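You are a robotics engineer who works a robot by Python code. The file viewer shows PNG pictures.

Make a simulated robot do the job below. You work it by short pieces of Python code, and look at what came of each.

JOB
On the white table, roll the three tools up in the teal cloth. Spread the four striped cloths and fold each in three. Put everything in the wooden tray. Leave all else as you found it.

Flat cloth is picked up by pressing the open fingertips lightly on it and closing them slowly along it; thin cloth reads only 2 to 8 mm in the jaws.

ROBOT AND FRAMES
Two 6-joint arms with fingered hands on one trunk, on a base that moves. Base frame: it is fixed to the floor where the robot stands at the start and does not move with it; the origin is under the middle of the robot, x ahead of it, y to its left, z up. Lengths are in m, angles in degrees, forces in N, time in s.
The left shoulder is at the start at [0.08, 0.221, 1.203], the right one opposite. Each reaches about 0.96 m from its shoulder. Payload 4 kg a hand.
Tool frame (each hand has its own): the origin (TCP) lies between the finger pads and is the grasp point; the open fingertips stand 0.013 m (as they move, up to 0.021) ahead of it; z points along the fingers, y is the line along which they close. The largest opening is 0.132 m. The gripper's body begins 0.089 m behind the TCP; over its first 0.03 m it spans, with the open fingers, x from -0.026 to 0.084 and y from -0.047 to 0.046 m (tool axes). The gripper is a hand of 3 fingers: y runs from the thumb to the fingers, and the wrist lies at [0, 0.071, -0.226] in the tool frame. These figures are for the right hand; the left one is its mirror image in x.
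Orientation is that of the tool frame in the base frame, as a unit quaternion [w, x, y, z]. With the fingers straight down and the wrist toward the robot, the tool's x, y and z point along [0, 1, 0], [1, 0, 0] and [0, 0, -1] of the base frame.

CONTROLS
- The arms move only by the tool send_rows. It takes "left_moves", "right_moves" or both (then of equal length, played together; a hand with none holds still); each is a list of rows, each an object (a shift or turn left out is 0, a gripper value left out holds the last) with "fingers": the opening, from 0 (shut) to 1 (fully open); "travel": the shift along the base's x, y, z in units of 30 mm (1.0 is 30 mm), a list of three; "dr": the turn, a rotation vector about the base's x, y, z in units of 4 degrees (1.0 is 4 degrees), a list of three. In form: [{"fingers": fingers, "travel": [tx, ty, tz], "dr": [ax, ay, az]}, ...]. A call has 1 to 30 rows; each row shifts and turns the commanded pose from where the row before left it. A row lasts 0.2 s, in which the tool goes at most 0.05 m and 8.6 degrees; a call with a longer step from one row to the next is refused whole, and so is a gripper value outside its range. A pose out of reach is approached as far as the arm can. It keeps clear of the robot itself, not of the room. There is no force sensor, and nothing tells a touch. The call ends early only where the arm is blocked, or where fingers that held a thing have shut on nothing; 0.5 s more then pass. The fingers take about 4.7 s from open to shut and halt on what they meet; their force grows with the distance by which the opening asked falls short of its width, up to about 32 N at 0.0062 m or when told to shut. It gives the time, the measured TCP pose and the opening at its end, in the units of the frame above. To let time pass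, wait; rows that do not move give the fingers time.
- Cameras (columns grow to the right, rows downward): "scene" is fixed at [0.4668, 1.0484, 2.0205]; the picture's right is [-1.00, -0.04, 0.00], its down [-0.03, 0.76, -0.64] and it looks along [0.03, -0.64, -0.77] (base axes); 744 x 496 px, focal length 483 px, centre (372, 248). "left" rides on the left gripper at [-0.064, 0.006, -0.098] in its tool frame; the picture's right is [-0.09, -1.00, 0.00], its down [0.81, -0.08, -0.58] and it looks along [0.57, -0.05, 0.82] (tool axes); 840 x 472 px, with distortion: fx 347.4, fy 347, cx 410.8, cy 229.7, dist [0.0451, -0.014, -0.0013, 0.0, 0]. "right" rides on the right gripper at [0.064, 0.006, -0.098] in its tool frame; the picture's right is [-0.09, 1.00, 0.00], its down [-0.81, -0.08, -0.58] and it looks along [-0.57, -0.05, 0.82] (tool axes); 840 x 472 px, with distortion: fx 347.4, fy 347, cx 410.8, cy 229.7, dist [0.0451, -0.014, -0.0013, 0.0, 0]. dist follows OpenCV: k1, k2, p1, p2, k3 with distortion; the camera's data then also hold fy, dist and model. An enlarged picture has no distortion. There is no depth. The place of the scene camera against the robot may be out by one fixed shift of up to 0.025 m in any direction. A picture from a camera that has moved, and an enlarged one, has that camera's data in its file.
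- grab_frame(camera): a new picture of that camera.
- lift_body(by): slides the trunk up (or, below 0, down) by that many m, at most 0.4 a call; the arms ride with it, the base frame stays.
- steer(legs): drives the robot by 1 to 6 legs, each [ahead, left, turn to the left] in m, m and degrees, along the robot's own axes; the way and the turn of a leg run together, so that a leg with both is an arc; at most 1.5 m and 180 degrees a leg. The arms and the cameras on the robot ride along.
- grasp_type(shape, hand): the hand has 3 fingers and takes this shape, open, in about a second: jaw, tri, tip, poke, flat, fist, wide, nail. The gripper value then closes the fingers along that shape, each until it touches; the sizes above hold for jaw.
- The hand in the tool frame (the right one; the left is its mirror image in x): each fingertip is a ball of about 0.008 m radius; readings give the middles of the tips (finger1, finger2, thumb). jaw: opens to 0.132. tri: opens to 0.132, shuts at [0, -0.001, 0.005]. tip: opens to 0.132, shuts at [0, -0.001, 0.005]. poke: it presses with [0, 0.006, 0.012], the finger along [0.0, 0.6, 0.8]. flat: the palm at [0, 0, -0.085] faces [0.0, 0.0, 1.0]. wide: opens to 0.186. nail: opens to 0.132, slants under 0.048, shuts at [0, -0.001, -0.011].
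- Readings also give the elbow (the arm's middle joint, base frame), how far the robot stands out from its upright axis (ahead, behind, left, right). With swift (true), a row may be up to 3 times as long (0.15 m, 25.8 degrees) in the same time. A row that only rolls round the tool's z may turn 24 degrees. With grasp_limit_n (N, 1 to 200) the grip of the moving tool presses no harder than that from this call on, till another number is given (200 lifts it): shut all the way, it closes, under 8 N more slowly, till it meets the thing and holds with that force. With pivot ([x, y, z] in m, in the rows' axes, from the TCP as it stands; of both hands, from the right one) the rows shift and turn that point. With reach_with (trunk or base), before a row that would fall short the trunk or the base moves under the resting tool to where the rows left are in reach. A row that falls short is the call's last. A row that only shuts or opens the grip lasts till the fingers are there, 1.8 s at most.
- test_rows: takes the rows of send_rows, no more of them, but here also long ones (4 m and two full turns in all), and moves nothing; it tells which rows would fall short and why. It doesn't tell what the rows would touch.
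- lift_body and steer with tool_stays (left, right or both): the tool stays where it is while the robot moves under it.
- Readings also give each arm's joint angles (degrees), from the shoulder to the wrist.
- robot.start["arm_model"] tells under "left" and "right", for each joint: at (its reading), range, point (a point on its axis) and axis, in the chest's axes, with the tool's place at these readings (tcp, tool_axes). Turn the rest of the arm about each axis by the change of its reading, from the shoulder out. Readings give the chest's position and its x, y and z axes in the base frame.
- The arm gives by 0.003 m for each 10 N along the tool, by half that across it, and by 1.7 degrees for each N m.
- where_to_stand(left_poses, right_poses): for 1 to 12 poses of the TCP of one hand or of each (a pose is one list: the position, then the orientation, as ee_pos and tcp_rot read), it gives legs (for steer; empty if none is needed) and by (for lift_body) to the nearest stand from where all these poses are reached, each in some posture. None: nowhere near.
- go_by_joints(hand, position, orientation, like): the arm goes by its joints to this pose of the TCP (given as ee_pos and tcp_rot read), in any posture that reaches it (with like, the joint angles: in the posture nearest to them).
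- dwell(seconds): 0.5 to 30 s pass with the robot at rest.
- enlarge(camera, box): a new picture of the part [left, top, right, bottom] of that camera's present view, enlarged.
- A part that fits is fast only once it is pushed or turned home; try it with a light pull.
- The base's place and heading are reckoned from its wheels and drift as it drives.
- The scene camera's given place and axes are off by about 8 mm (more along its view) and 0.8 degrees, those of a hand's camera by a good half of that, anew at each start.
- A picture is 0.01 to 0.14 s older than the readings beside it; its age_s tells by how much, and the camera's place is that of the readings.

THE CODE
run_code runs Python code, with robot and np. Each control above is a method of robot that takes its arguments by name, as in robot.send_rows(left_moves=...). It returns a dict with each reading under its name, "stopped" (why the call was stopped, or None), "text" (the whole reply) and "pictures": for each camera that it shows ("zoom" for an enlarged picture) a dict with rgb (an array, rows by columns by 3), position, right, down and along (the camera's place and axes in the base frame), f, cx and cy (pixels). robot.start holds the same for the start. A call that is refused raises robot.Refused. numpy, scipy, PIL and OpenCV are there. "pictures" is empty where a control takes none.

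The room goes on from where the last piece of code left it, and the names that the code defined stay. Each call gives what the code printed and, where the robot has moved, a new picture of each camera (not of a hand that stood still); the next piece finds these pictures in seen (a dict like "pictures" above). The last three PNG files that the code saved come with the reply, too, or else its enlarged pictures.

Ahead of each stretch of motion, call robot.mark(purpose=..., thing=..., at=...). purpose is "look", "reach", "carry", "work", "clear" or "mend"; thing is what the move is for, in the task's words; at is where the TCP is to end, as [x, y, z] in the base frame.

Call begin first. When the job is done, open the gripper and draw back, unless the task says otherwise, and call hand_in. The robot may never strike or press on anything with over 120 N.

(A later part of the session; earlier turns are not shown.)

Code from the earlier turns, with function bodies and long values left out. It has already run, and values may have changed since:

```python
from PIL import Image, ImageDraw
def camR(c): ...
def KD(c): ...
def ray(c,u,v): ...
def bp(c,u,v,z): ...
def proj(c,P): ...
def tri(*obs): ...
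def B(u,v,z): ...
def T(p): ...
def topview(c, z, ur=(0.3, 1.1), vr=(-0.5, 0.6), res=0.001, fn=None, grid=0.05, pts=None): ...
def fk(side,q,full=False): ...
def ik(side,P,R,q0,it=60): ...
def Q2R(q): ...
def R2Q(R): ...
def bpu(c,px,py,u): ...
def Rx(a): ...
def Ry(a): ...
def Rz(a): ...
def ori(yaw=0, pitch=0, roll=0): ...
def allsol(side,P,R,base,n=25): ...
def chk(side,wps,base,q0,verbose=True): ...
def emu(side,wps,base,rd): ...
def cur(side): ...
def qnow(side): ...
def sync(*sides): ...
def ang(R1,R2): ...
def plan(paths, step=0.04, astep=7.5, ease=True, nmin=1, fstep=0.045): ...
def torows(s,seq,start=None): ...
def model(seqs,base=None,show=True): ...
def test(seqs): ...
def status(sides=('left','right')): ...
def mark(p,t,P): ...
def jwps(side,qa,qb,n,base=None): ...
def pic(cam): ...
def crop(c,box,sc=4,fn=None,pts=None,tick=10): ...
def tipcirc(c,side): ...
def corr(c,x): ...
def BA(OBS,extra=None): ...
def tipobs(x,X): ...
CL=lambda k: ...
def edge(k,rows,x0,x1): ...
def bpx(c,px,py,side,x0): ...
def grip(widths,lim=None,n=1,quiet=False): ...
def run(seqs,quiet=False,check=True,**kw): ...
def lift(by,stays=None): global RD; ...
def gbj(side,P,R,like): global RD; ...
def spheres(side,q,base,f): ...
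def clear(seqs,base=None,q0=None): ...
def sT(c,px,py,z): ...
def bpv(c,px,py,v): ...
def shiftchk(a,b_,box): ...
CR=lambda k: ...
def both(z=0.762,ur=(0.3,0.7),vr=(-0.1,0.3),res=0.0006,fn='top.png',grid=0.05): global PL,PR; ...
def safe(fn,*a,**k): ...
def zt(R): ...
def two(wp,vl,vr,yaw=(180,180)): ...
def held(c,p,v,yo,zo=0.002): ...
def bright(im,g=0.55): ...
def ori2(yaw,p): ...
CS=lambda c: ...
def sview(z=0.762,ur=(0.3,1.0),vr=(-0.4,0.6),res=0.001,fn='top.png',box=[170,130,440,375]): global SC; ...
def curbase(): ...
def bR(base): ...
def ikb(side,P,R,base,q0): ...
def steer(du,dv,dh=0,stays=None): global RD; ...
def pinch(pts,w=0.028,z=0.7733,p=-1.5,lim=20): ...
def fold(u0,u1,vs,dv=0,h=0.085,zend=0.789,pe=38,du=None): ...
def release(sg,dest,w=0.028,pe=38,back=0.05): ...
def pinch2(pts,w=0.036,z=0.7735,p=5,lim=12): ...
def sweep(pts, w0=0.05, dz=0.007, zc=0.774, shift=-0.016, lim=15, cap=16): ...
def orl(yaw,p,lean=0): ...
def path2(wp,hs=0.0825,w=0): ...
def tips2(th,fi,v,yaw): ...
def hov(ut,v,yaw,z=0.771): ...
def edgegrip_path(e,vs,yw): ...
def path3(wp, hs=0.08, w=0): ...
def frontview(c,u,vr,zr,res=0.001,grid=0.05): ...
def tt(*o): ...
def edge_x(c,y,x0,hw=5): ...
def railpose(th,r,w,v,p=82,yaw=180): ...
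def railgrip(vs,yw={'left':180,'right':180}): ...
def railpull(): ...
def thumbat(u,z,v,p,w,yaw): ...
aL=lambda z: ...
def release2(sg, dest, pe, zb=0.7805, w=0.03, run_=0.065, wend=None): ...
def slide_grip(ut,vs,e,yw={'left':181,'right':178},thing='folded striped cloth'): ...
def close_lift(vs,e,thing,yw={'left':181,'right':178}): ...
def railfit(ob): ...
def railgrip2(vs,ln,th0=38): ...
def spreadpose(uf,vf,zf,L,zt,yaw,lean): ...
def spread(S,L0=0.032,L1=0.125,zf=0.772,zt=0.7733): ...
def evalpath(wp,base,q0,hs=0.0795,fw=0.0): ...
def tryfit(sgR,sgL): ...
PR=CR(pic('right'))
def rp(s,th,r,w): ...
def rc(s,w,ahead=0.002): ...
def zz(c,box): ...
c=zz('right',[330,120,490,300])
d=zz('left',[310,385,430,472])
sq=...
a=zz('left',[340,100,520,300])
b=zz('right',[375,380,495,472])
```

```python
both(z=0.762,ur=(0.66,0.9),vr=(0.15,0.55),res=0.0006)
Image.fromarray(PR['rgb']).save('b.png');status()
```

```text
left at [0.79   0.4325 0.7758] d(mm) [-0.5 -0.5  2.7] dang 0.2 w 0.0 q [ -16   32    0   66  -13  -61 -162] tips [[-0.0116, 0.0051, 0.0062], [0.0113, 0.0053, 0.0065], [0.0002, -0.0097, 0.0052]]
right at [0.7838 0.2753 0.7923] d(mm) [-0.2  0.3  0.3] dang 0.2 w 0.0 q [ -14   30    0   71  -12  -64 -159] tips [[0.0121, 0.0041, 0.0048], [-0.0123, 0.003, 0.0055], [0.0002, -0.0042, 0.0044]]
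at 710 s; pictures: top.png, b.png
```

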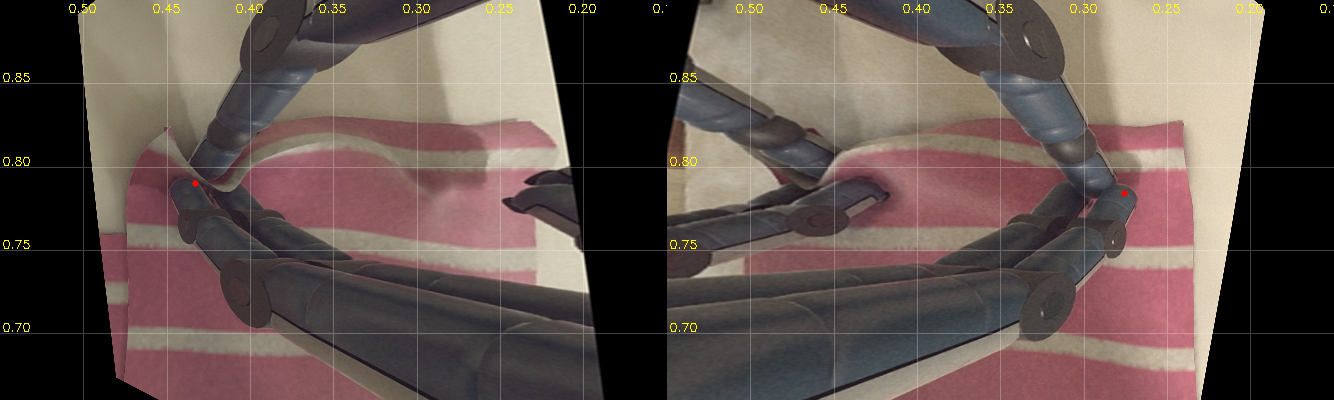

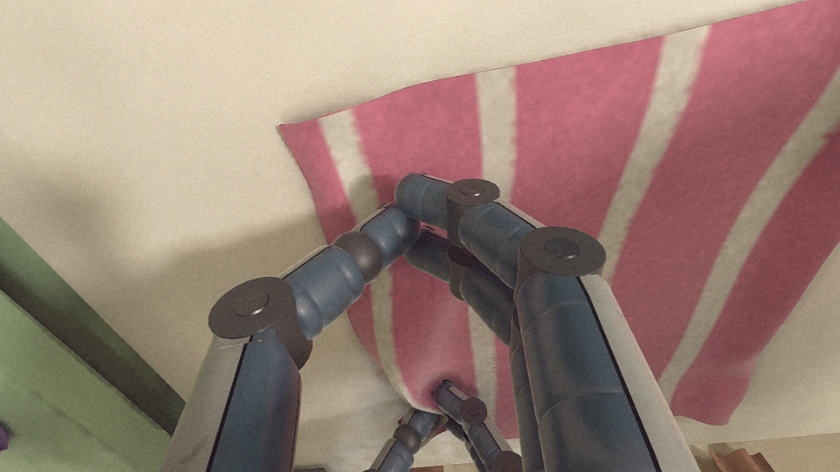

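```python
mark('mend','pink striped cloth, top hem (right pinch slipped)',(0.8045,0.277,0.7732))
o=ori(176,-1.3)
sq=plan({'right':[((0.8045,0.277,0.787),o,0.039)]},step=0.01,fstep=0.043,ease=False)
sq2=None
clear(sq);safe(run,sq,quiet=True)
pinch({'right':(0.8045,0.277)},w=0.039,z=0.7731,p=-1.3,lim=7.5)
a=zz('right',[330,120,490,300]);b=zz('left',[310,385,430,472])
Image.fromarray(np.vstack([a,b])).save('a.png')
sview(z=0.763,ur=(0.45,1.0),vr=(0.1,0.6),res=0.0008,fn='top2.png',box=[180,200,400,380])
```

```text
clear {'rail': (0.035, 'r.palmT@6'), 'arms': (0.03, 'wrist-wrist@3')}
clear {'rail': (0.036, 'r.palmT@0'), 'arms': (0.029, 'wrist-wrist@1')}
right 4 rows; model err 0.0001 margin 13 (j7) max dq 1 end [ -14   34    0   62  -12  -59 -159]
t 712.5 chest z 1.2963
right at [0.8041 0.2769 0.7751] d(mm) [-0.4 -0.1  2. ] dang 0.4 w 0.0396 q [ -14   33    0   62  -12  -59 -158] tips [[0.0123, 0.0265, 0.0056], [-0.012, 0.0282, 0.0054], [0.0, -0.0273, 0.0046]]
right 1 rows; model err 0.0001 margin 13 (j7) max dq 1 end [ -14   34    0   62  -12  -59 -159]
t 715.4 chest z 1.2962
right at [0.8044 0.277  0.7763] d(mm) [-0.1  0.   3.2] dang 0.4 w 0.0 q [ -14   34    0   62  -12  -59 -158] tips [[0.0115, 0.0082, 0.0059], [-0.0117, 0.0108, 0.0064], [0.0006, -0.0077, 0.0046]]
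at 715 s; pictures: scene, right, a.png, top2.png
```

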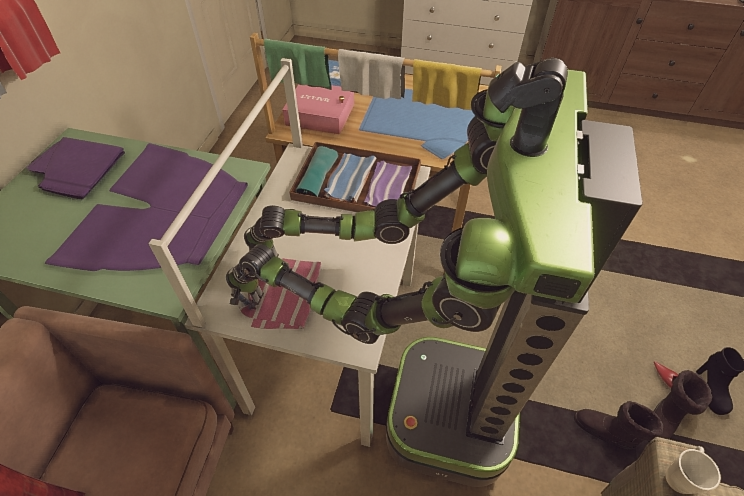

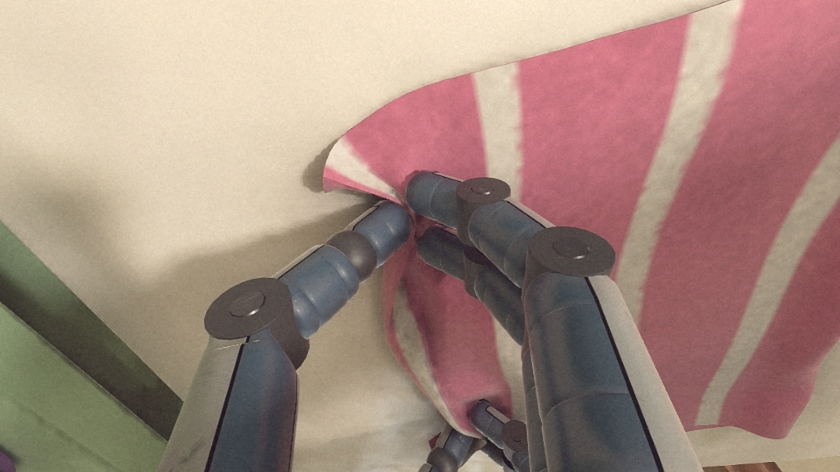

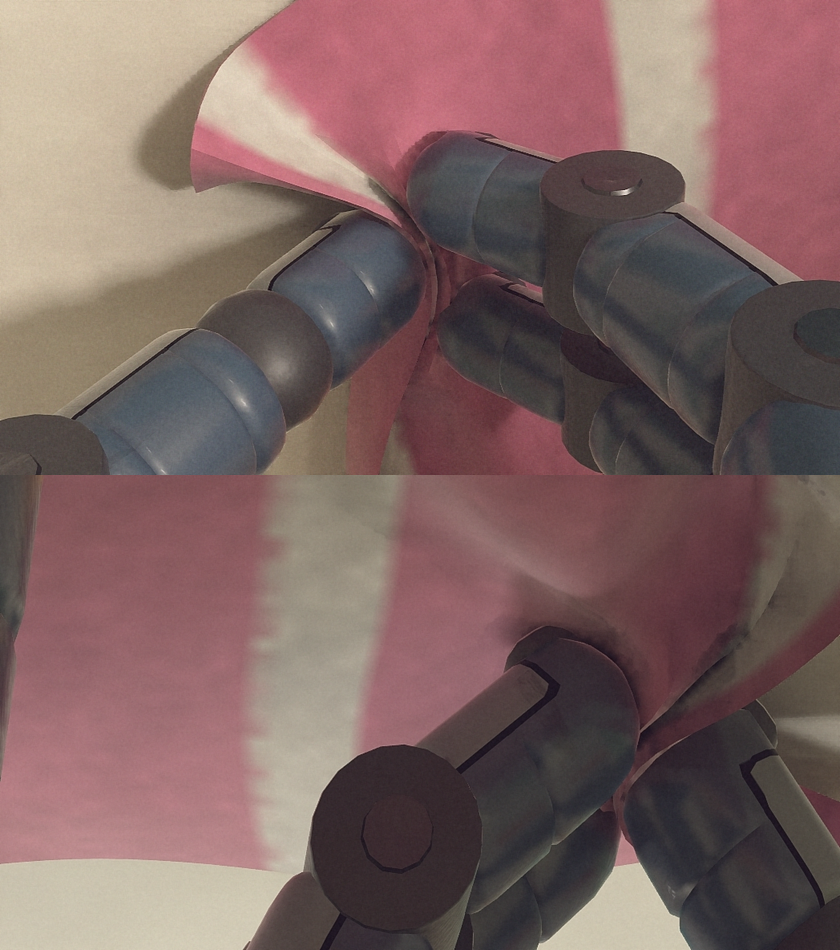

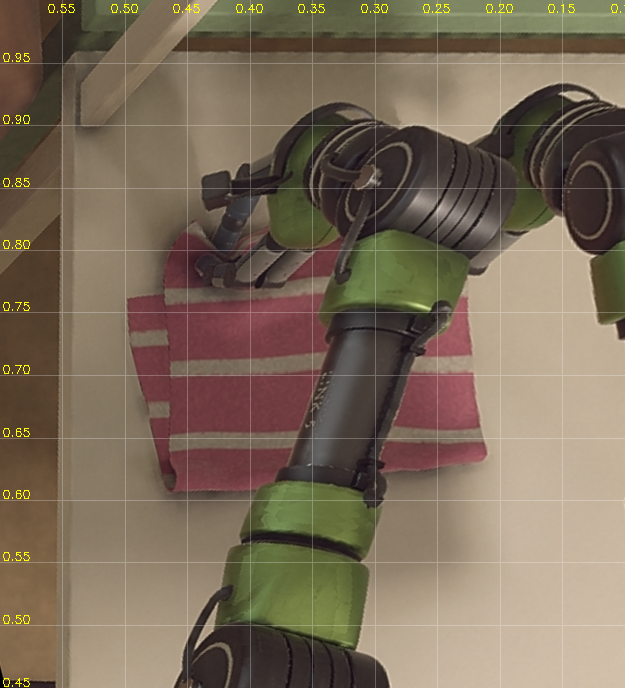

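```python
mark('work','pink striped cloth, spread it out',(0.417,0.275,0.787))
P={'left':[((0.80,0.433,0.779),ori(181,-1),0),((0.842,0.430,0.781),ori(181,0),0),((0.838,0.430,0.80),ori(181,3),0),((0.785,0.430,0.862),ori(181,10),0)],
   'right':[((0.81,0.276,0.779),ori(176,-1),0),((0.832,0.272,0.781),ori(176,0),0),((0.83,0.271,0.80),ori(176,3),0),((0.785,0.270,0.862),ori(176,10),0)]}
SQ=plan(P,step=[0.008,0.013,0.012,0.022]);clear(SQ);safe(run,SQ)
sview(z=0.763,ur=(0.45,1.0),vr=(0.1,0.6),res=0.0008,fn='top2.png',box=[180,200,400,380])
```

```text
clear {'rail': (0.001, 'l.palmT@4'), 'postL': (0.036, 'l.cam@4'), 'arms': (0.031, 'wrist-wrist@0')}
left 11 rows; model err 0.0001 margin 10 (j7) max dq 8 end [ -17   27    0   87  -16  -66 -162]
right 11 rows; model err 0.0001 margin 12 (j7) max dq 8 end [ -15   25    0   88  -14  -66 -160]
t 718.4 chest z 1.2962
left at [0.7842 0.4297 0.8617] d(mm) [-0.8 -0.3 -0.3] dang 0.3 w 0.0 q [ -17   26    0   87  -16  -66 -162] tips [[-0.012, 0.0038, 0.0066], [0.0113, 0.0053, 0.0065], [0.0002, -0.0097, 0.0052]]
right at [0.7841 0.2701 0.8627] d(mm) [-0.9  0.1  0.7] dang 0.2 w 0.0 q [ -15   25    0   89  -15  -66 -160] tips [[0.0115, 0.0082, 0.0059], [-0.0117, 0.0108, 0.0064], [-0.0002, -0.007, 0.0052]]
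at 718 s; pictures: scene, right, left, top2.png
```

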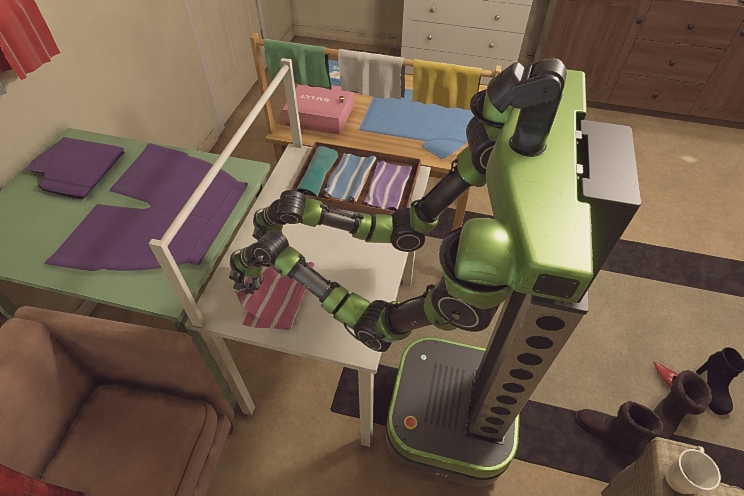

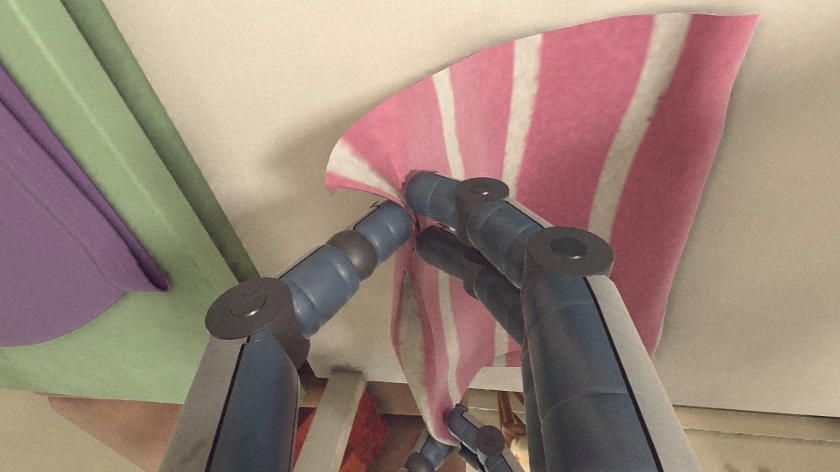

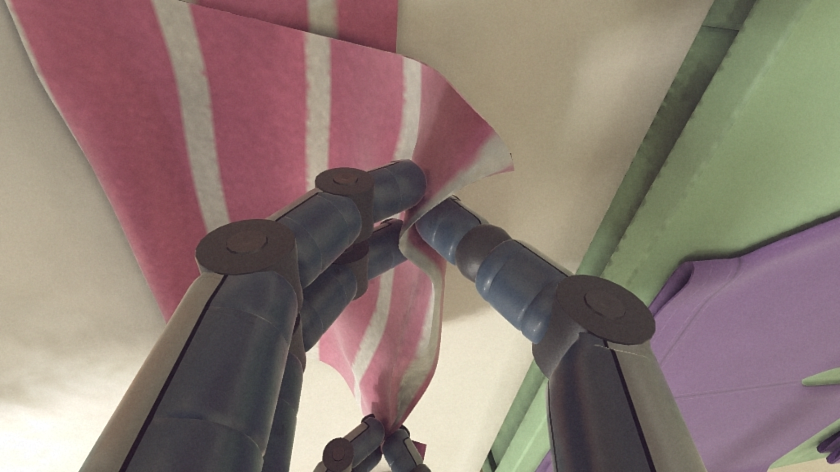

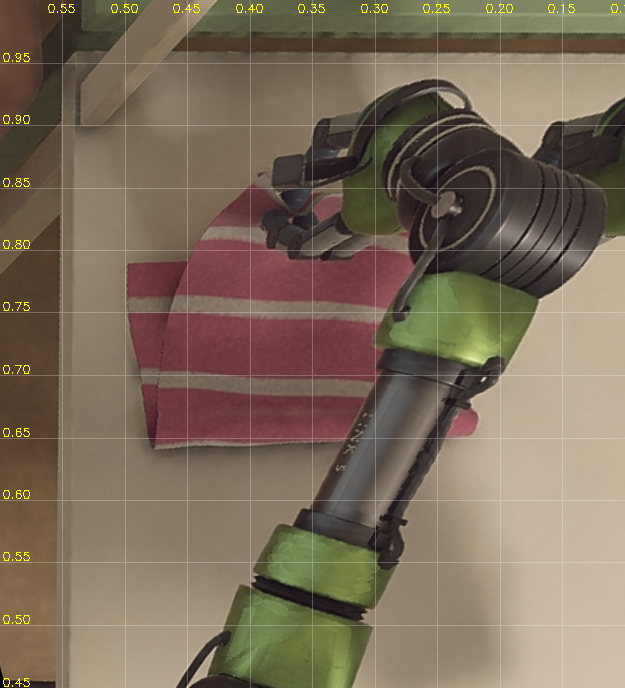

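```python
cb=curbase();steer(0.012-cb[0],-0.015)
print(cur('left')[0],cur('right')[0])
vc=0.346
wp=[(0.63,vc,0.888,16,181,176),(0.545,vc,0.865,23,181,176),(0.46,vc,0.815,30,181,176),(0.415,vc,0.787,33,181,176)]
SQ=plan(path2(wp,hs=0.080),step=[0.024,0.024,0.022,0.013],astep=5);clear(SQ);safe(run,SQ)
sview(z=0.763,ur=(0.3,0.9),vr=(0.1,0.6),res=0.0008,fn='top2.png',box=[180,200,420,380])
```

```text
steer None [0.011 0.356 0.331 1.296] 720.1
[0.703  0.4159 0.8619] [0.7032 0.2566 0.8622]
clear {'table': (0.033, 'r.k1@16'), 'arms': (0.033, 'wrist-wrist@0')}
left 17 rows; model err 0.0000 margin 9 (j7) max dq 7 end [ -45  -27    0  124  -62  -51 -114]
right 17 rows; model err 0.0000 margin 12 (j7) max dq 6 end [ -45  -28    0  123  -63  -52 -108]
t 724.1 chest z 1.2965
left at [0.4145 0.4263 0.7887] d(mm) [-0.5  0.3  1.7] dang 0.2 w 0.0 q [ -45  -28    0  123  -63  -51 -113] tips [[-0.0119, 0.0038, 0.0064], [0.0113, 0.0053, 0.0065], [0.0002, -0.0097, 0.0052]]
right at [0.4126 0.267  0.7889] d(mm) [-2.4  1.   1.9] dang 0.1 w 0.0 q [ -45  -28    0  123  -64  -52 -106] tips [[0.0115, 0.0082, 0.0059], [-0.0119, 0.0096, 0.0064], [-0.0002, -0.007, 0.0052]]
at 724 s; pictures: scene, right, left, top2.png
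```

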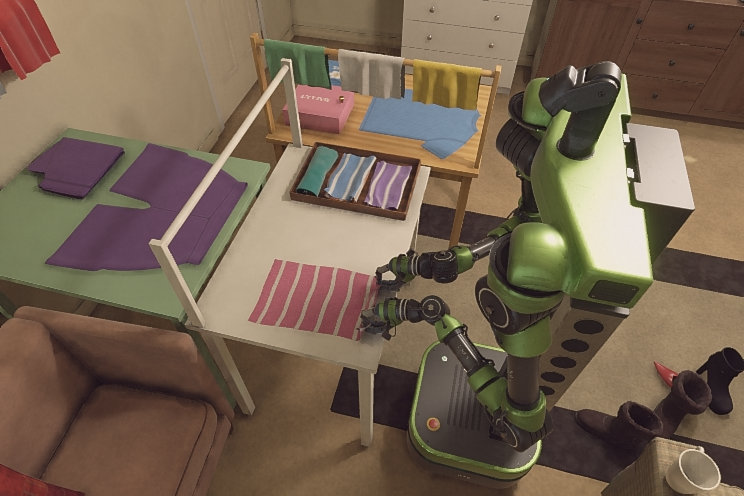

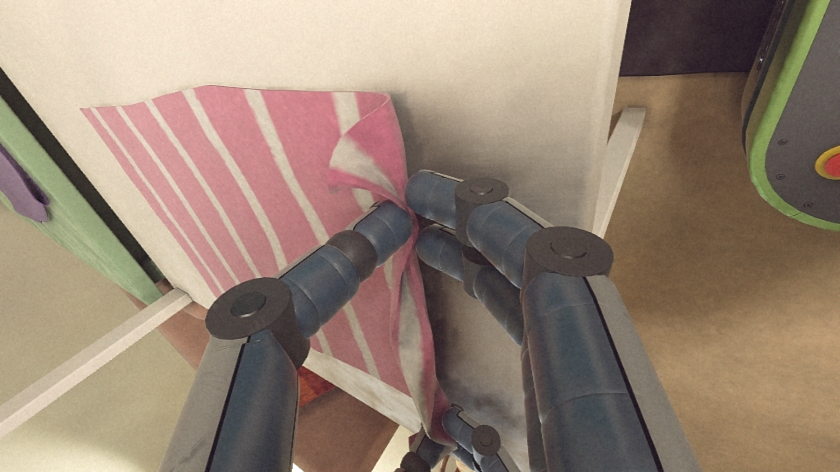

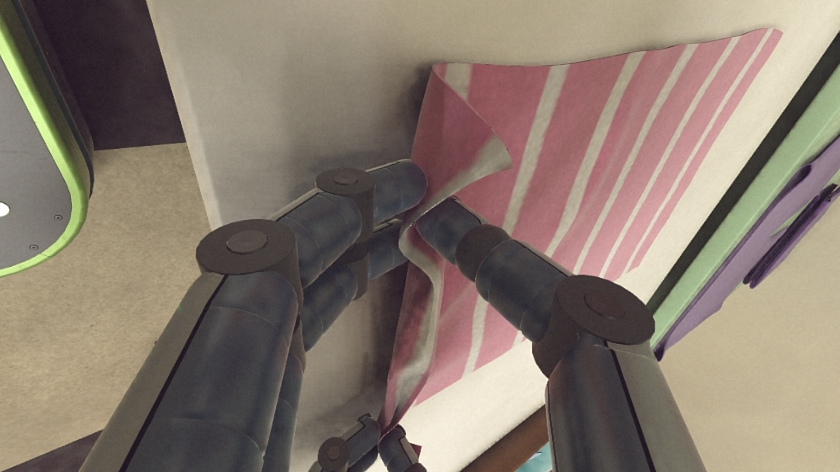

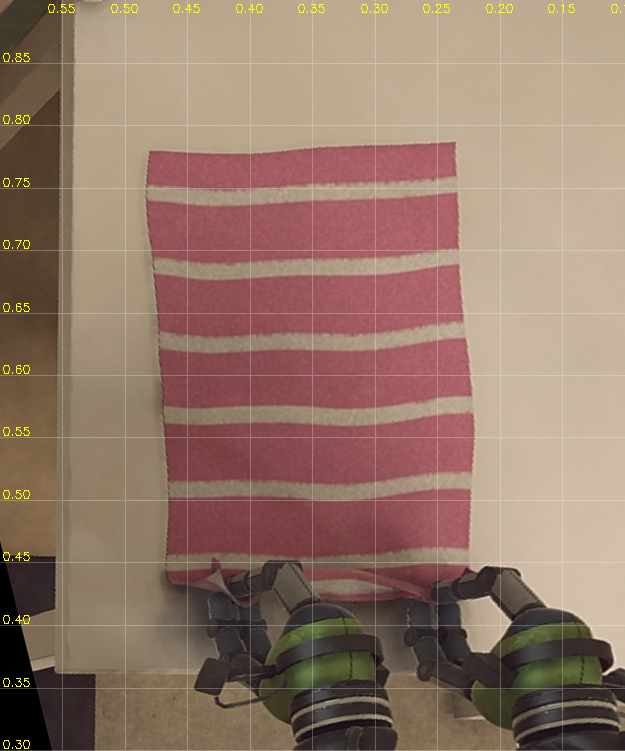

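```python
dest={'left':((0.758,0.44,0.815),ori(181,0)),'right':((0.764,0.276,0.815),ori(176,0))}
release2(1,dest,33,zb=0.778,run_=0.07,wend=0.039)
both(z=0.762,ur=(0.6,0.9),vr=(0.15,0.55),res=0.0006)
sview(z=0.763,ur=(0.3,0.9),vr=(0.1,0.6),res=0.0008,fn='top2.png',box=[180,200,420,380])
```

```text
clear {'table': (0.034, 'r.k1@0'), 'arms': (0.034, 'wrist-wrist@16')}
left 34 rows; model err 0.0001 margin 7 (j7) max dq 13 end [ -13   41    0   57  -11  -60 -165]
right 34 rows; model err 0.0001 margin 11 (j4) max dq 14 end [ -14   42    0   54  -12  -58 -158]
t 733.4 chest z 1.2965
left at [0.757  0.4399 0.8162] d(mm) [-1.  -0.1  1.2] dang 0.2 w 0.0374 q [ -13   39    0   59  -11  -60 -165] tips [[-0.0118, 0.0274, 0.0047], [0.0127, 0.0274, 0.0062], [0.0, -0.0295, 0.0051]]
right at [0.7634 0.2766 0.8159] d(mm) [-0.6  0.6  0.9] dang 0.4 w 0.0365 q [ -14   41    0   56  -12  -58 -159] tips [[0.0116, 0.0272, 0.0062], [-0.0122, 0.0268, 0.0046], [-0.0003, -0.0282, 0.0053]]
at 733 s; pictures: scene, right, left, top.png, top2.png
```

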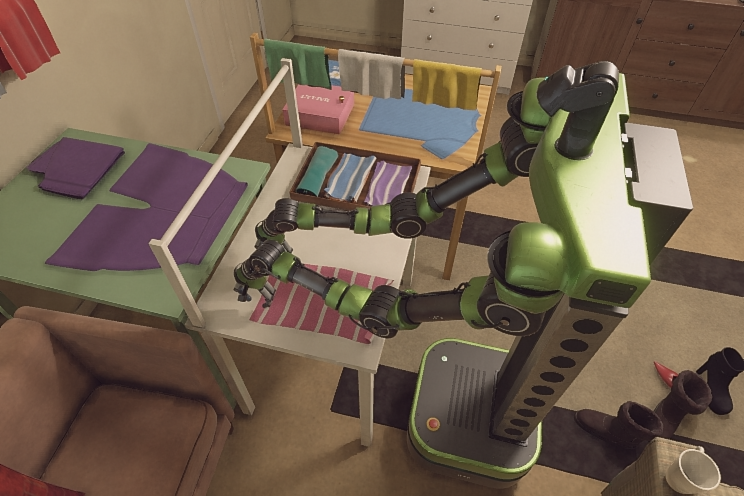

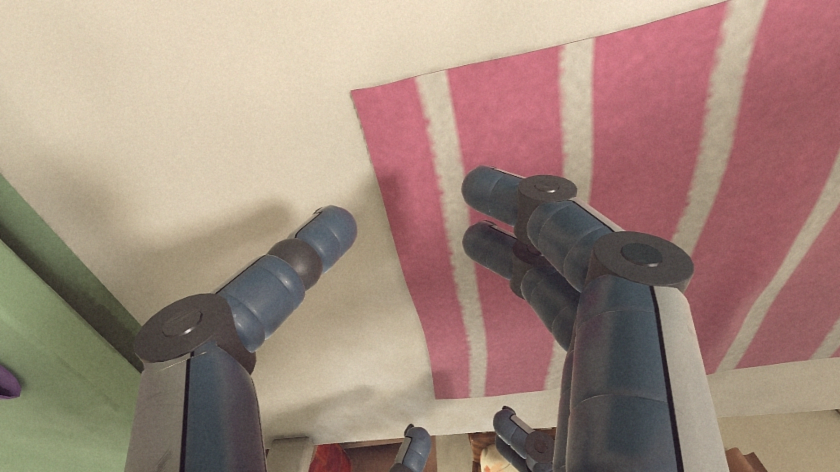

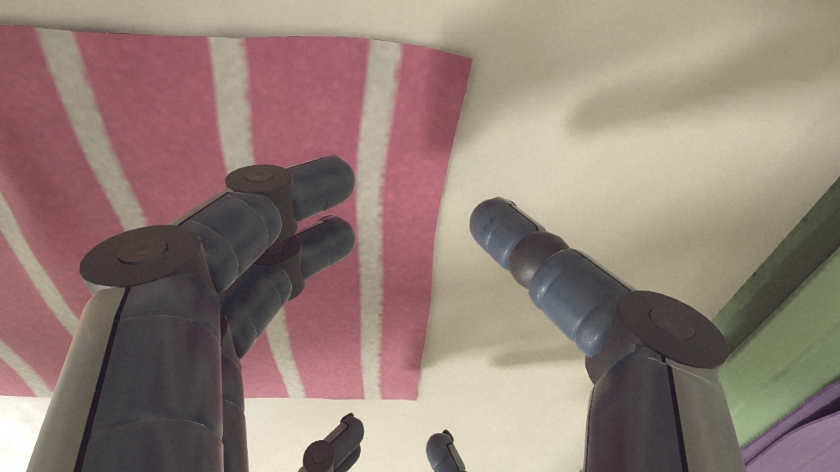

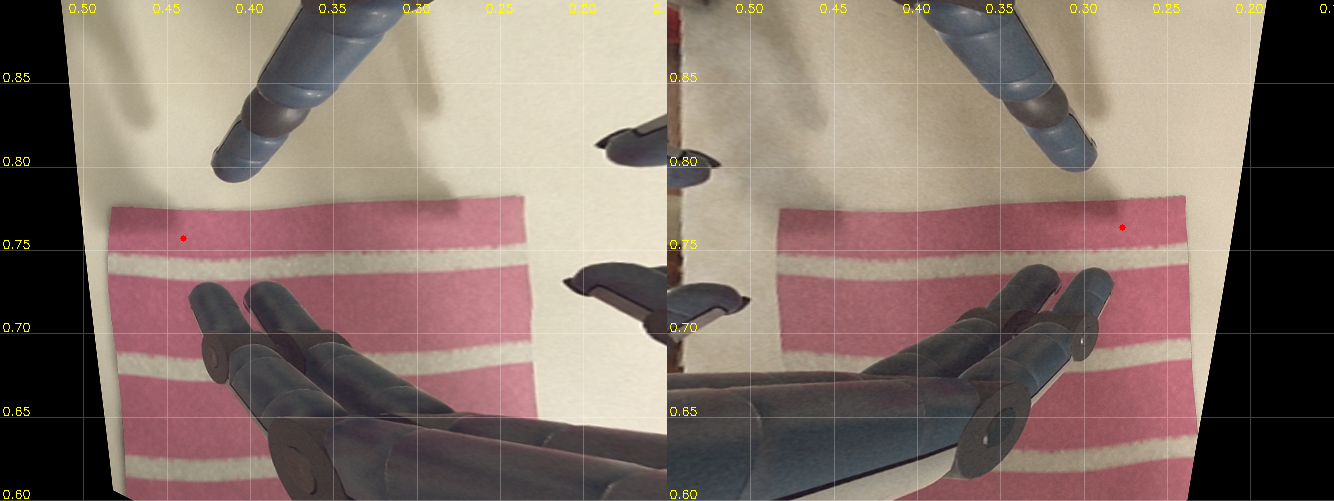

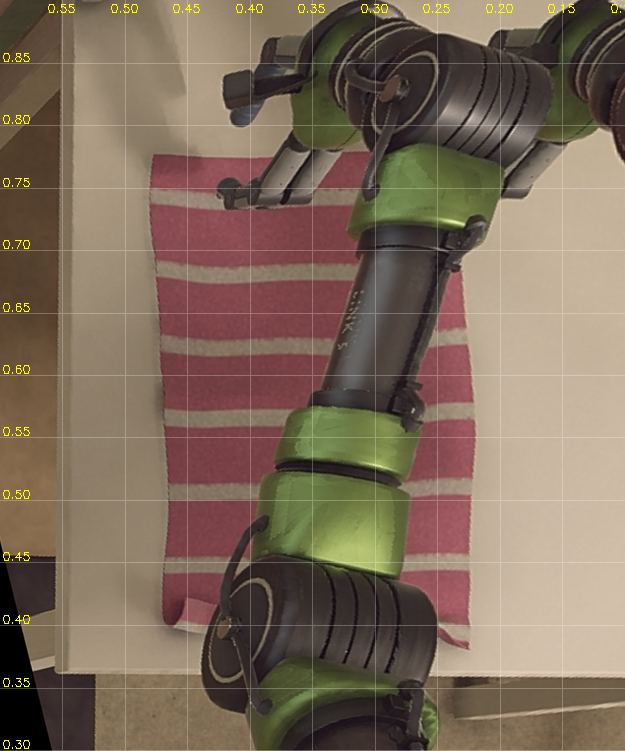

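```python
mark('reach','pink striped cloth, far hem',(0.7595,0.279,0.7731))
pinch({'left':(0.7525,0.443),'right':(0.7595,0.279)},w=0.0395,z=0.7731,p=-1.3,lim=7.5)
a=zz('left',[340,100,520,300]);b=zz('right',[330,120,490,300])
Image.fromarray(np.vstack([a,b])).save('a.png')
sview(z=0.763,ur=(0.3,0.9),vr=(0.1,0.6),res=0.0008,fn='top2.png',box=[180,200,420,380])
```

```text
clear {'arms': (0.038, 'wrist-wrist@0')}
left 5 rows; model err 0.0001 margin 7 (j7) max dq 2 end [ -12   40    0   52  -11  -55 -164]
right 5 rows; model err 0.0000 margin 14 (j7) max dq 3 end [ -14   43    0   46  -13  -52 -157]
t 734.9 chest z 1.2966
left at [0.752  0.4427 0.7749] d(mm) [-0.5 -0.3  1.8] dang 0.5 w 0.0376 q [ -13   39    0   53  -12  -54 -164] tips [[-0.0118, 0.0274, 0.0047], [0.0127, 0.0274, 0.0062], [-0.0001, -0.0292, 0.0038]]
right at [0.759 0.28  0.775] d(mm) [-0.5  1.   1.9] dang 0.5 w 0.0367 q [ -14   42    0   47  -13  -52 -156] tips [[0.0116, 0.0272, 0.0062], [-0.0122, 0.0268, 0.0046], [-0.0003, -0.0282, 0.0053]]
left 1 rows; model err 0.0001 margin 8 (j7) max dq 1 end [ -12   40    0   52  -11  -55 -164]
right 1 rows; model err 0.0000 margin 16 (j7) max dq 2 end [ -14   43    0   46  -13  -52 -156]
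t 737.1 chest z 1.2966
left at [0.7523 0.4423 0.7762] d(mm) [-0.2 -0.7  3.1] dang 0.6 w 0.0 q [ -13   39    0   53  -12  -54 -164] tips [[-0.0128, 0.0036, 0.0065], [0.0121, 0.0052, 0.0068], [-0.0006, -0.0057, 0.0053]]
right at [0.7593 0.2806 0.7766] d(mm) [-0.2  1.6  3.5] dang 0.5 w 0.0 q [ -14   42    0   47  -13  -52 -156] tips [[0.0118, 0.0063, 0.0058], [-0.0124, 0.0063, 0.0055], [0.0002, -0.0084, 0.006]]
at 737 s; pictures: scene, right, left, a.png, top2.png
```

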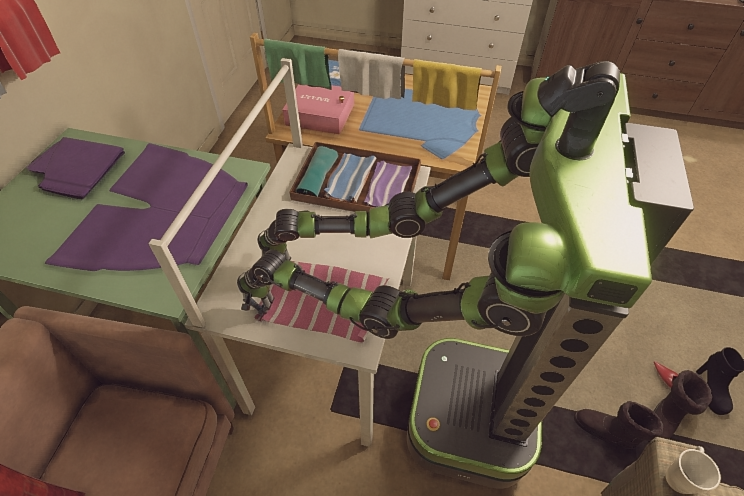

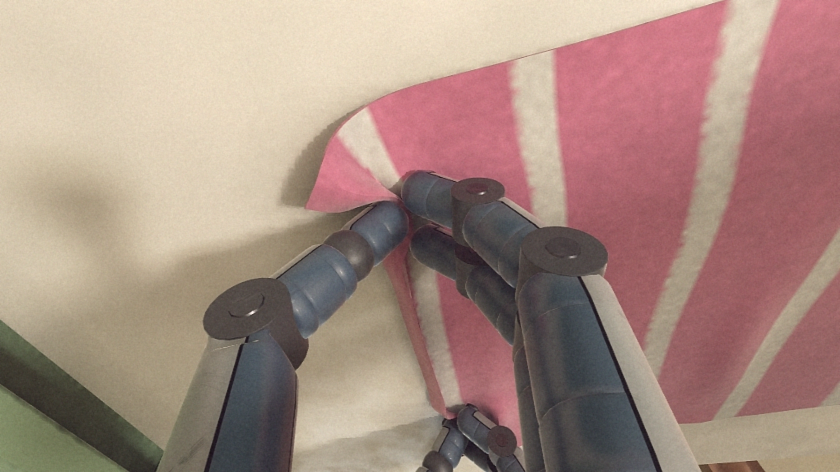

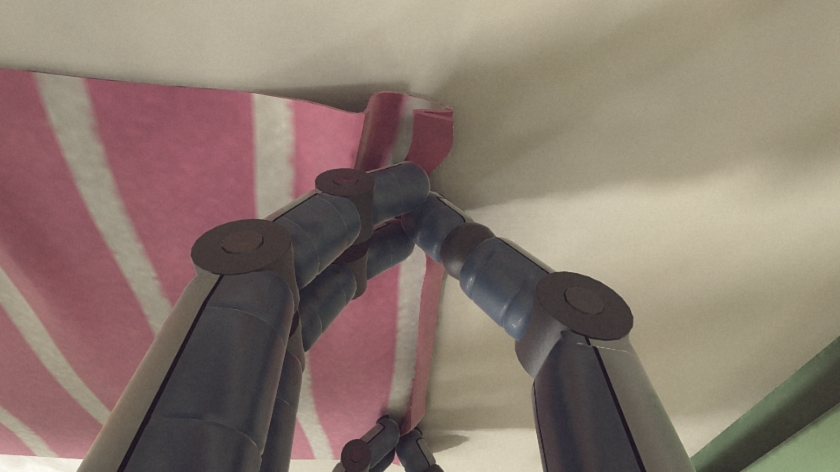

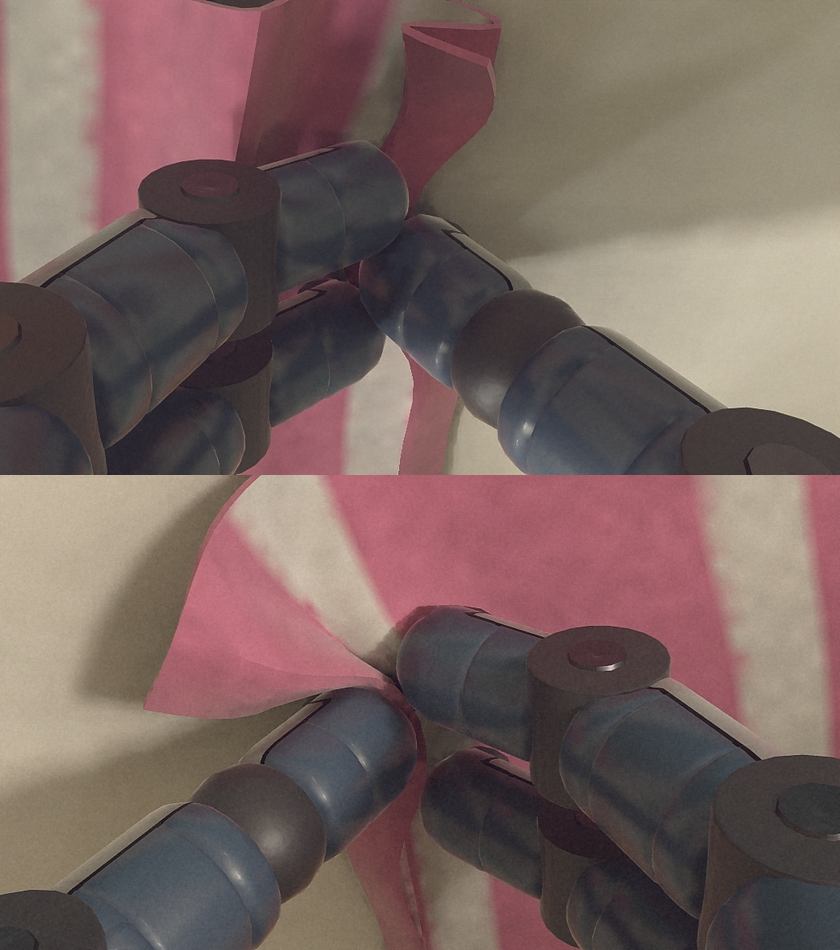

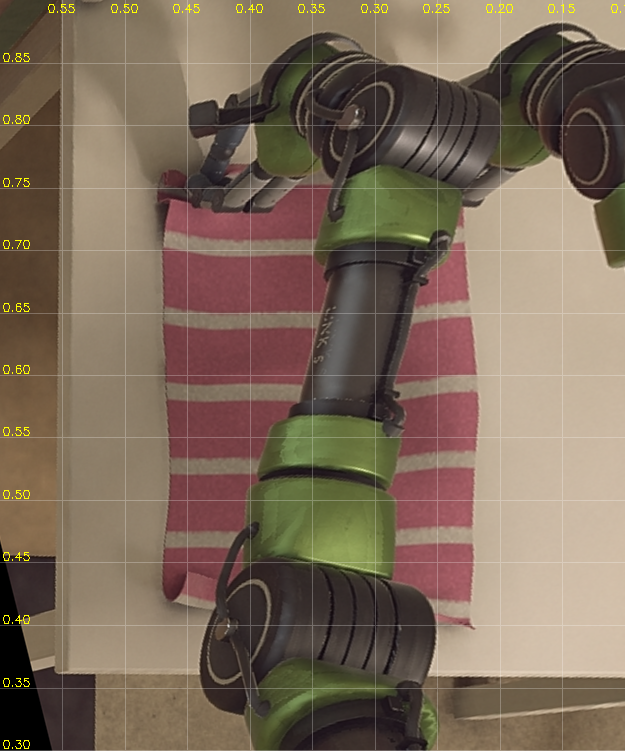

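```python
mark('mend','pink striped cloth, far hem (left pinch holds too little)',(0.765,0.44,0.795))
sq=plan({'left':[((0.754,0.443,0.785),ori(181,-1.3),0.012),((0.765,0.44,0.796),ori(181,-1.3),0.039)]},step=[0.006,0.008],fstep=0.043)
clear(sq);safe(run,sq,quiet=True)
both(z=0.762,ur=(0.66,0.9),vr=(0.15,0.55),res=0.0006)
a=zz('left',[340,60,560,280]);b=zz('right',[360,350,500,472])
Image.fromarray(np.vstack([a,b])).save('a.png')
```

```text
clear {'arms': (0.037, 'wrist-wrist@7')}
at 739 s; pictures: scene, left, top.png, a.png
```

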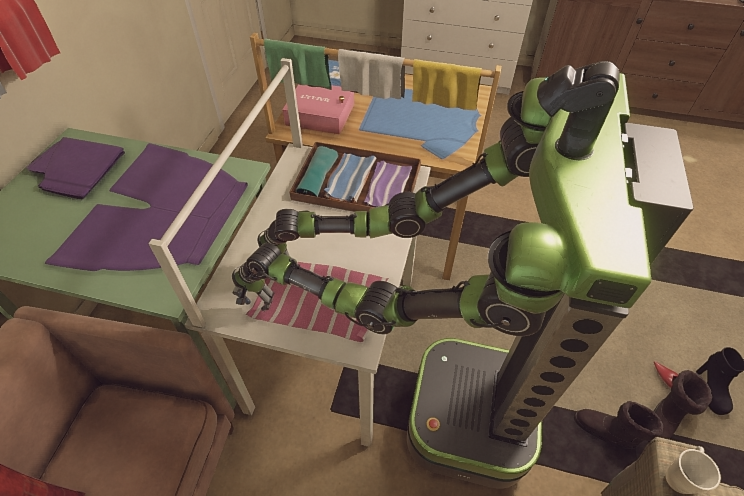

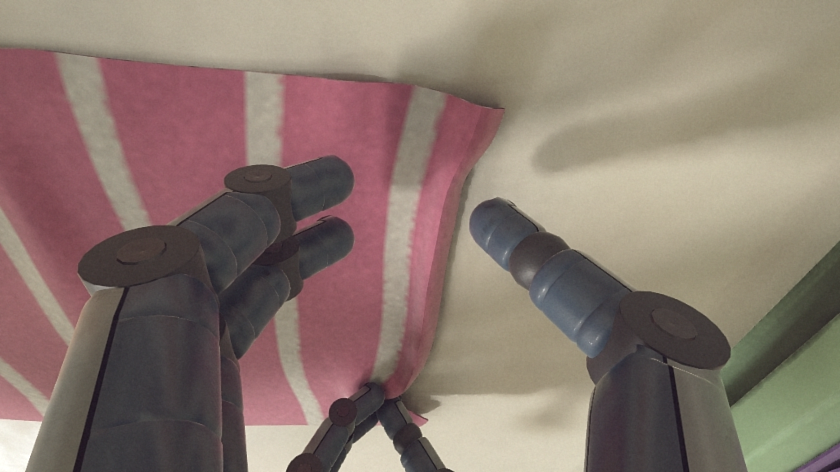

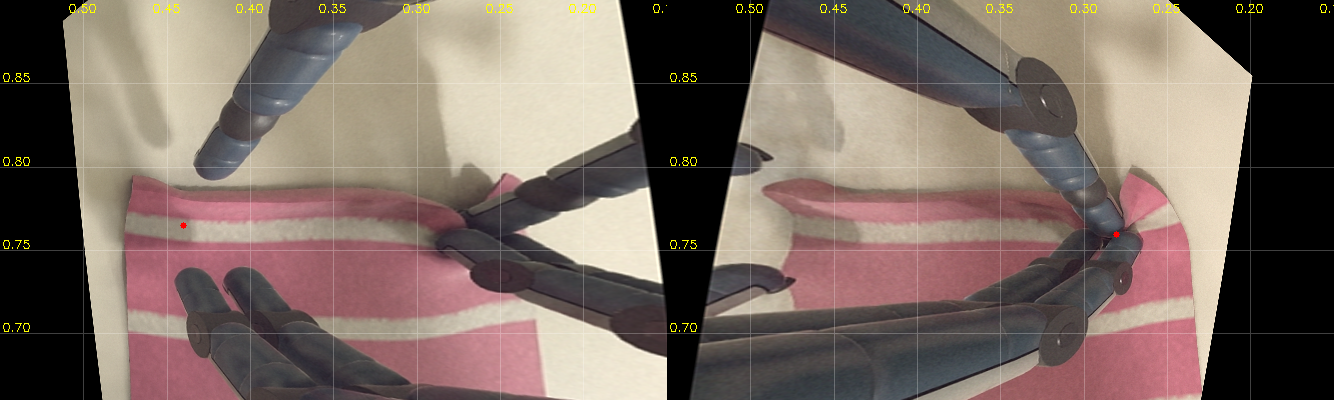

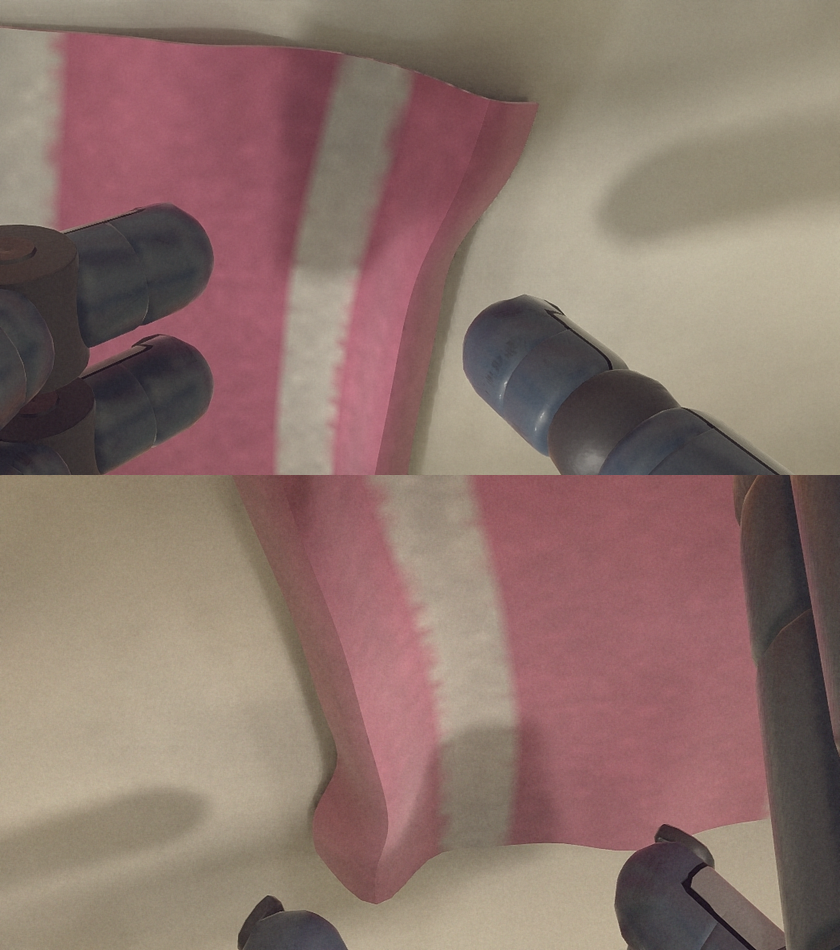

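```python
mark('reach','pink striped cloth, far hem',(0.756,0.435,0.7734))
pinch({'left':(0.7562,0.435)},w=0.034,z=0.7734,p=-1.5,lim=7.5)
a=zz('left',[340,100,520,300]);b=zz('right',[380,370,500,472])
Image.fromarray(np.vstack([a,b])).save('a.png')
sview(z=0.763,ur=(0.3,0.9),vr=(0.1,0.6),res=0.0008,fn='top2.png',box=[180,200,420,380])
```

```text
clear {'arms': (0.03, 'wrist-wrist@3')}
left 4 rows; model err 0.0001 margin 8 (j7) max dq 1 end [ -13   42    0   49  -12  -54 -163]
t 740.9 chest z 1.2966
left at [0.7557 0.4353 0.7754] d(mm) [-0.5  0.3  2. ] dang 0.3 w 0.0354 q [ -13   41    0   50  -12  -54 -163] tips [[-0.0113, 0.0249, 0.0055], [0.0127, 0.025, 0.0051], [-0.0004, -0.0263, 0.004]]
left 1 rows; model err 0.0001 margin 9 (j7) max dq 1 end [ -13   42    0   49  -12  -54 -163]
t 743.5 chest z 1.2966
left at [0.756  0.4352 0.7759] d(mm) [-0.2  0.2  2.5] dang 0.4 w 0.0 q [ -13   41    0   50  -12  -54 -163] tips [[-0.0119, 0.007, 0.0062], [0.0125, 0.0046, 0.0058], [-0.0007, -0.0105, 0.0054]]
at 743 s; pictures: scene, left, a.png, top2.png
```

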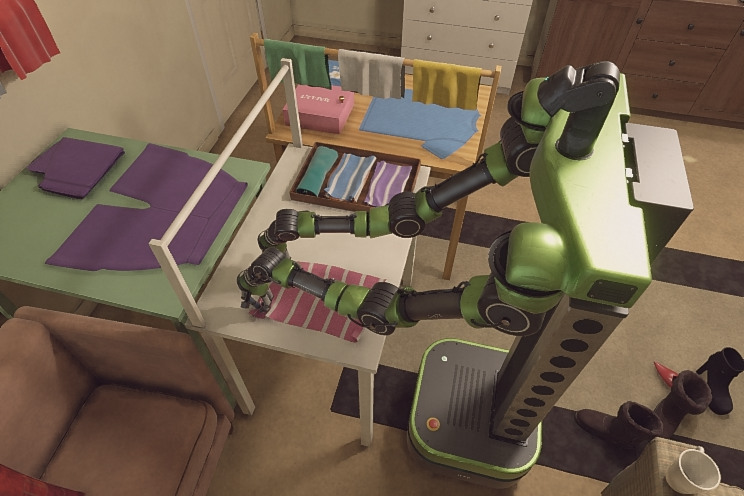

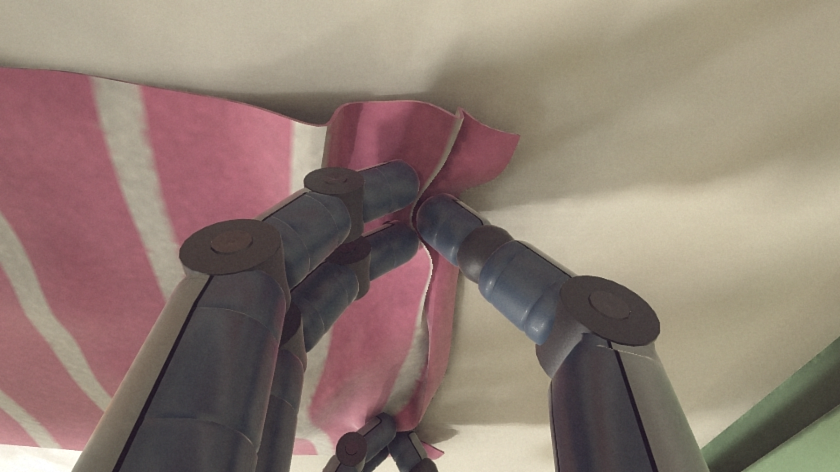

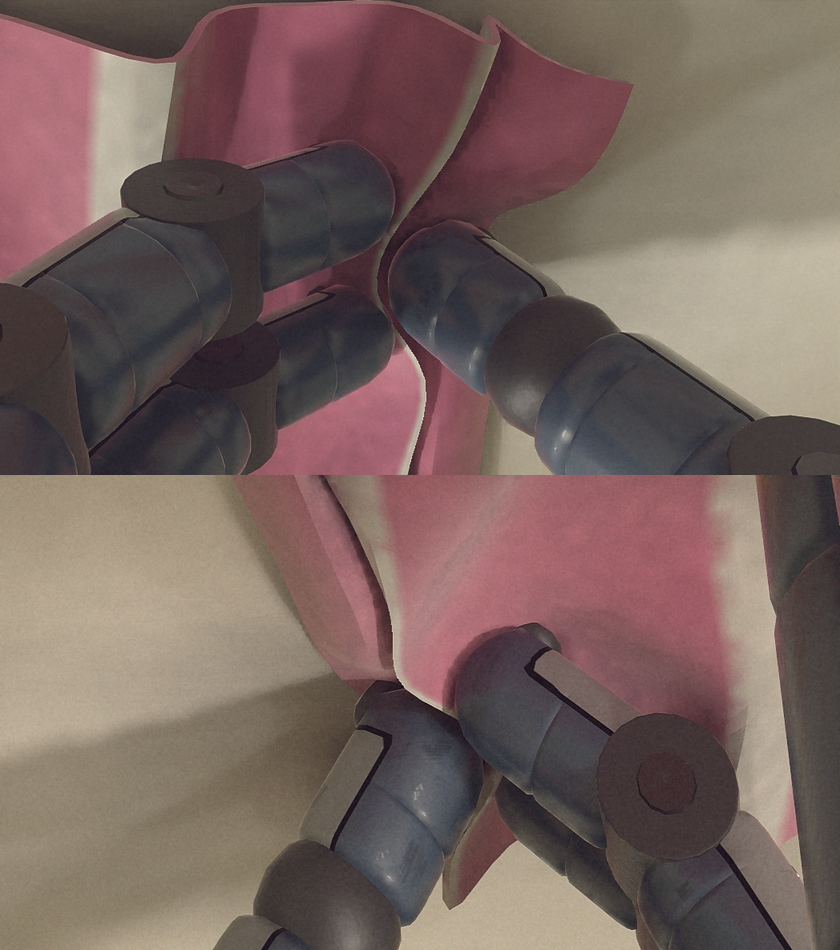

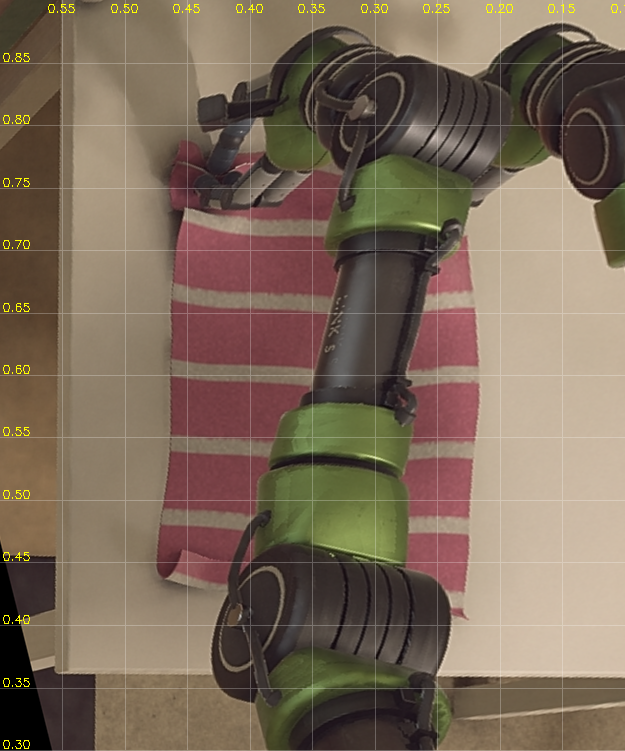

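```python
mark('work','pink striped cloth, fold the far third',(0.576,0.266,0.787))
SQ=fold(0.758,0.586,{'left':0.436,'right':0.279},dv=-0.012,h=0.06,zend=0.787,pe=35,du={'left':(-0.002,0.010),'right':(0.0015,-0.010)})
clear(SQ)
safe(run,SQ)
sview(z=0.764,ur=(0.3,0.9),vr=(0.1,0.6),res=0.0008,fn='top2.png',box=[180,200,420,380])
```

```text
clear {'table': (0.031, 'r.k1@13'), 'arms': (0.03, 'wrist-wrist@0')}
left 14 rows; model err 0.0001 margin 9 (j7) max dq 11 end [ -25   -4    0  104  -46  -35 -134]
right 14 rows; model err 0.0001 margin 15 (j7) max dq 12 end [ -26   -7    0  106  -49  -37 -125]
t 747.5 chest z 1.2965
left at [0.5963 0.4243 0.7883] d(mm) [0.3 0.3 1.3] dang 0.2 w 0.0 q [ -25   -4    0  103  -47  -34 -132] tips [[-0.012, 0.0061, 0.0057], [0.0125, 0.0046, 0.0058], [-0.0005, -0.0087, 0.0034]]
right at [0.5757 0.2678 0.7887] d(mm) [-0.3  0.8  1.7] dang 0.2 w 0.0 q [ -26   -8    0  106  -51  -36 -124] tips [[0.0116, 0.005, 0.0055], [-0.0131, 0.0055, 0.0058], [0.0001, -0.0064, 0.0048]]
at 748 s; pictures: scene, right, left, top2.png
```

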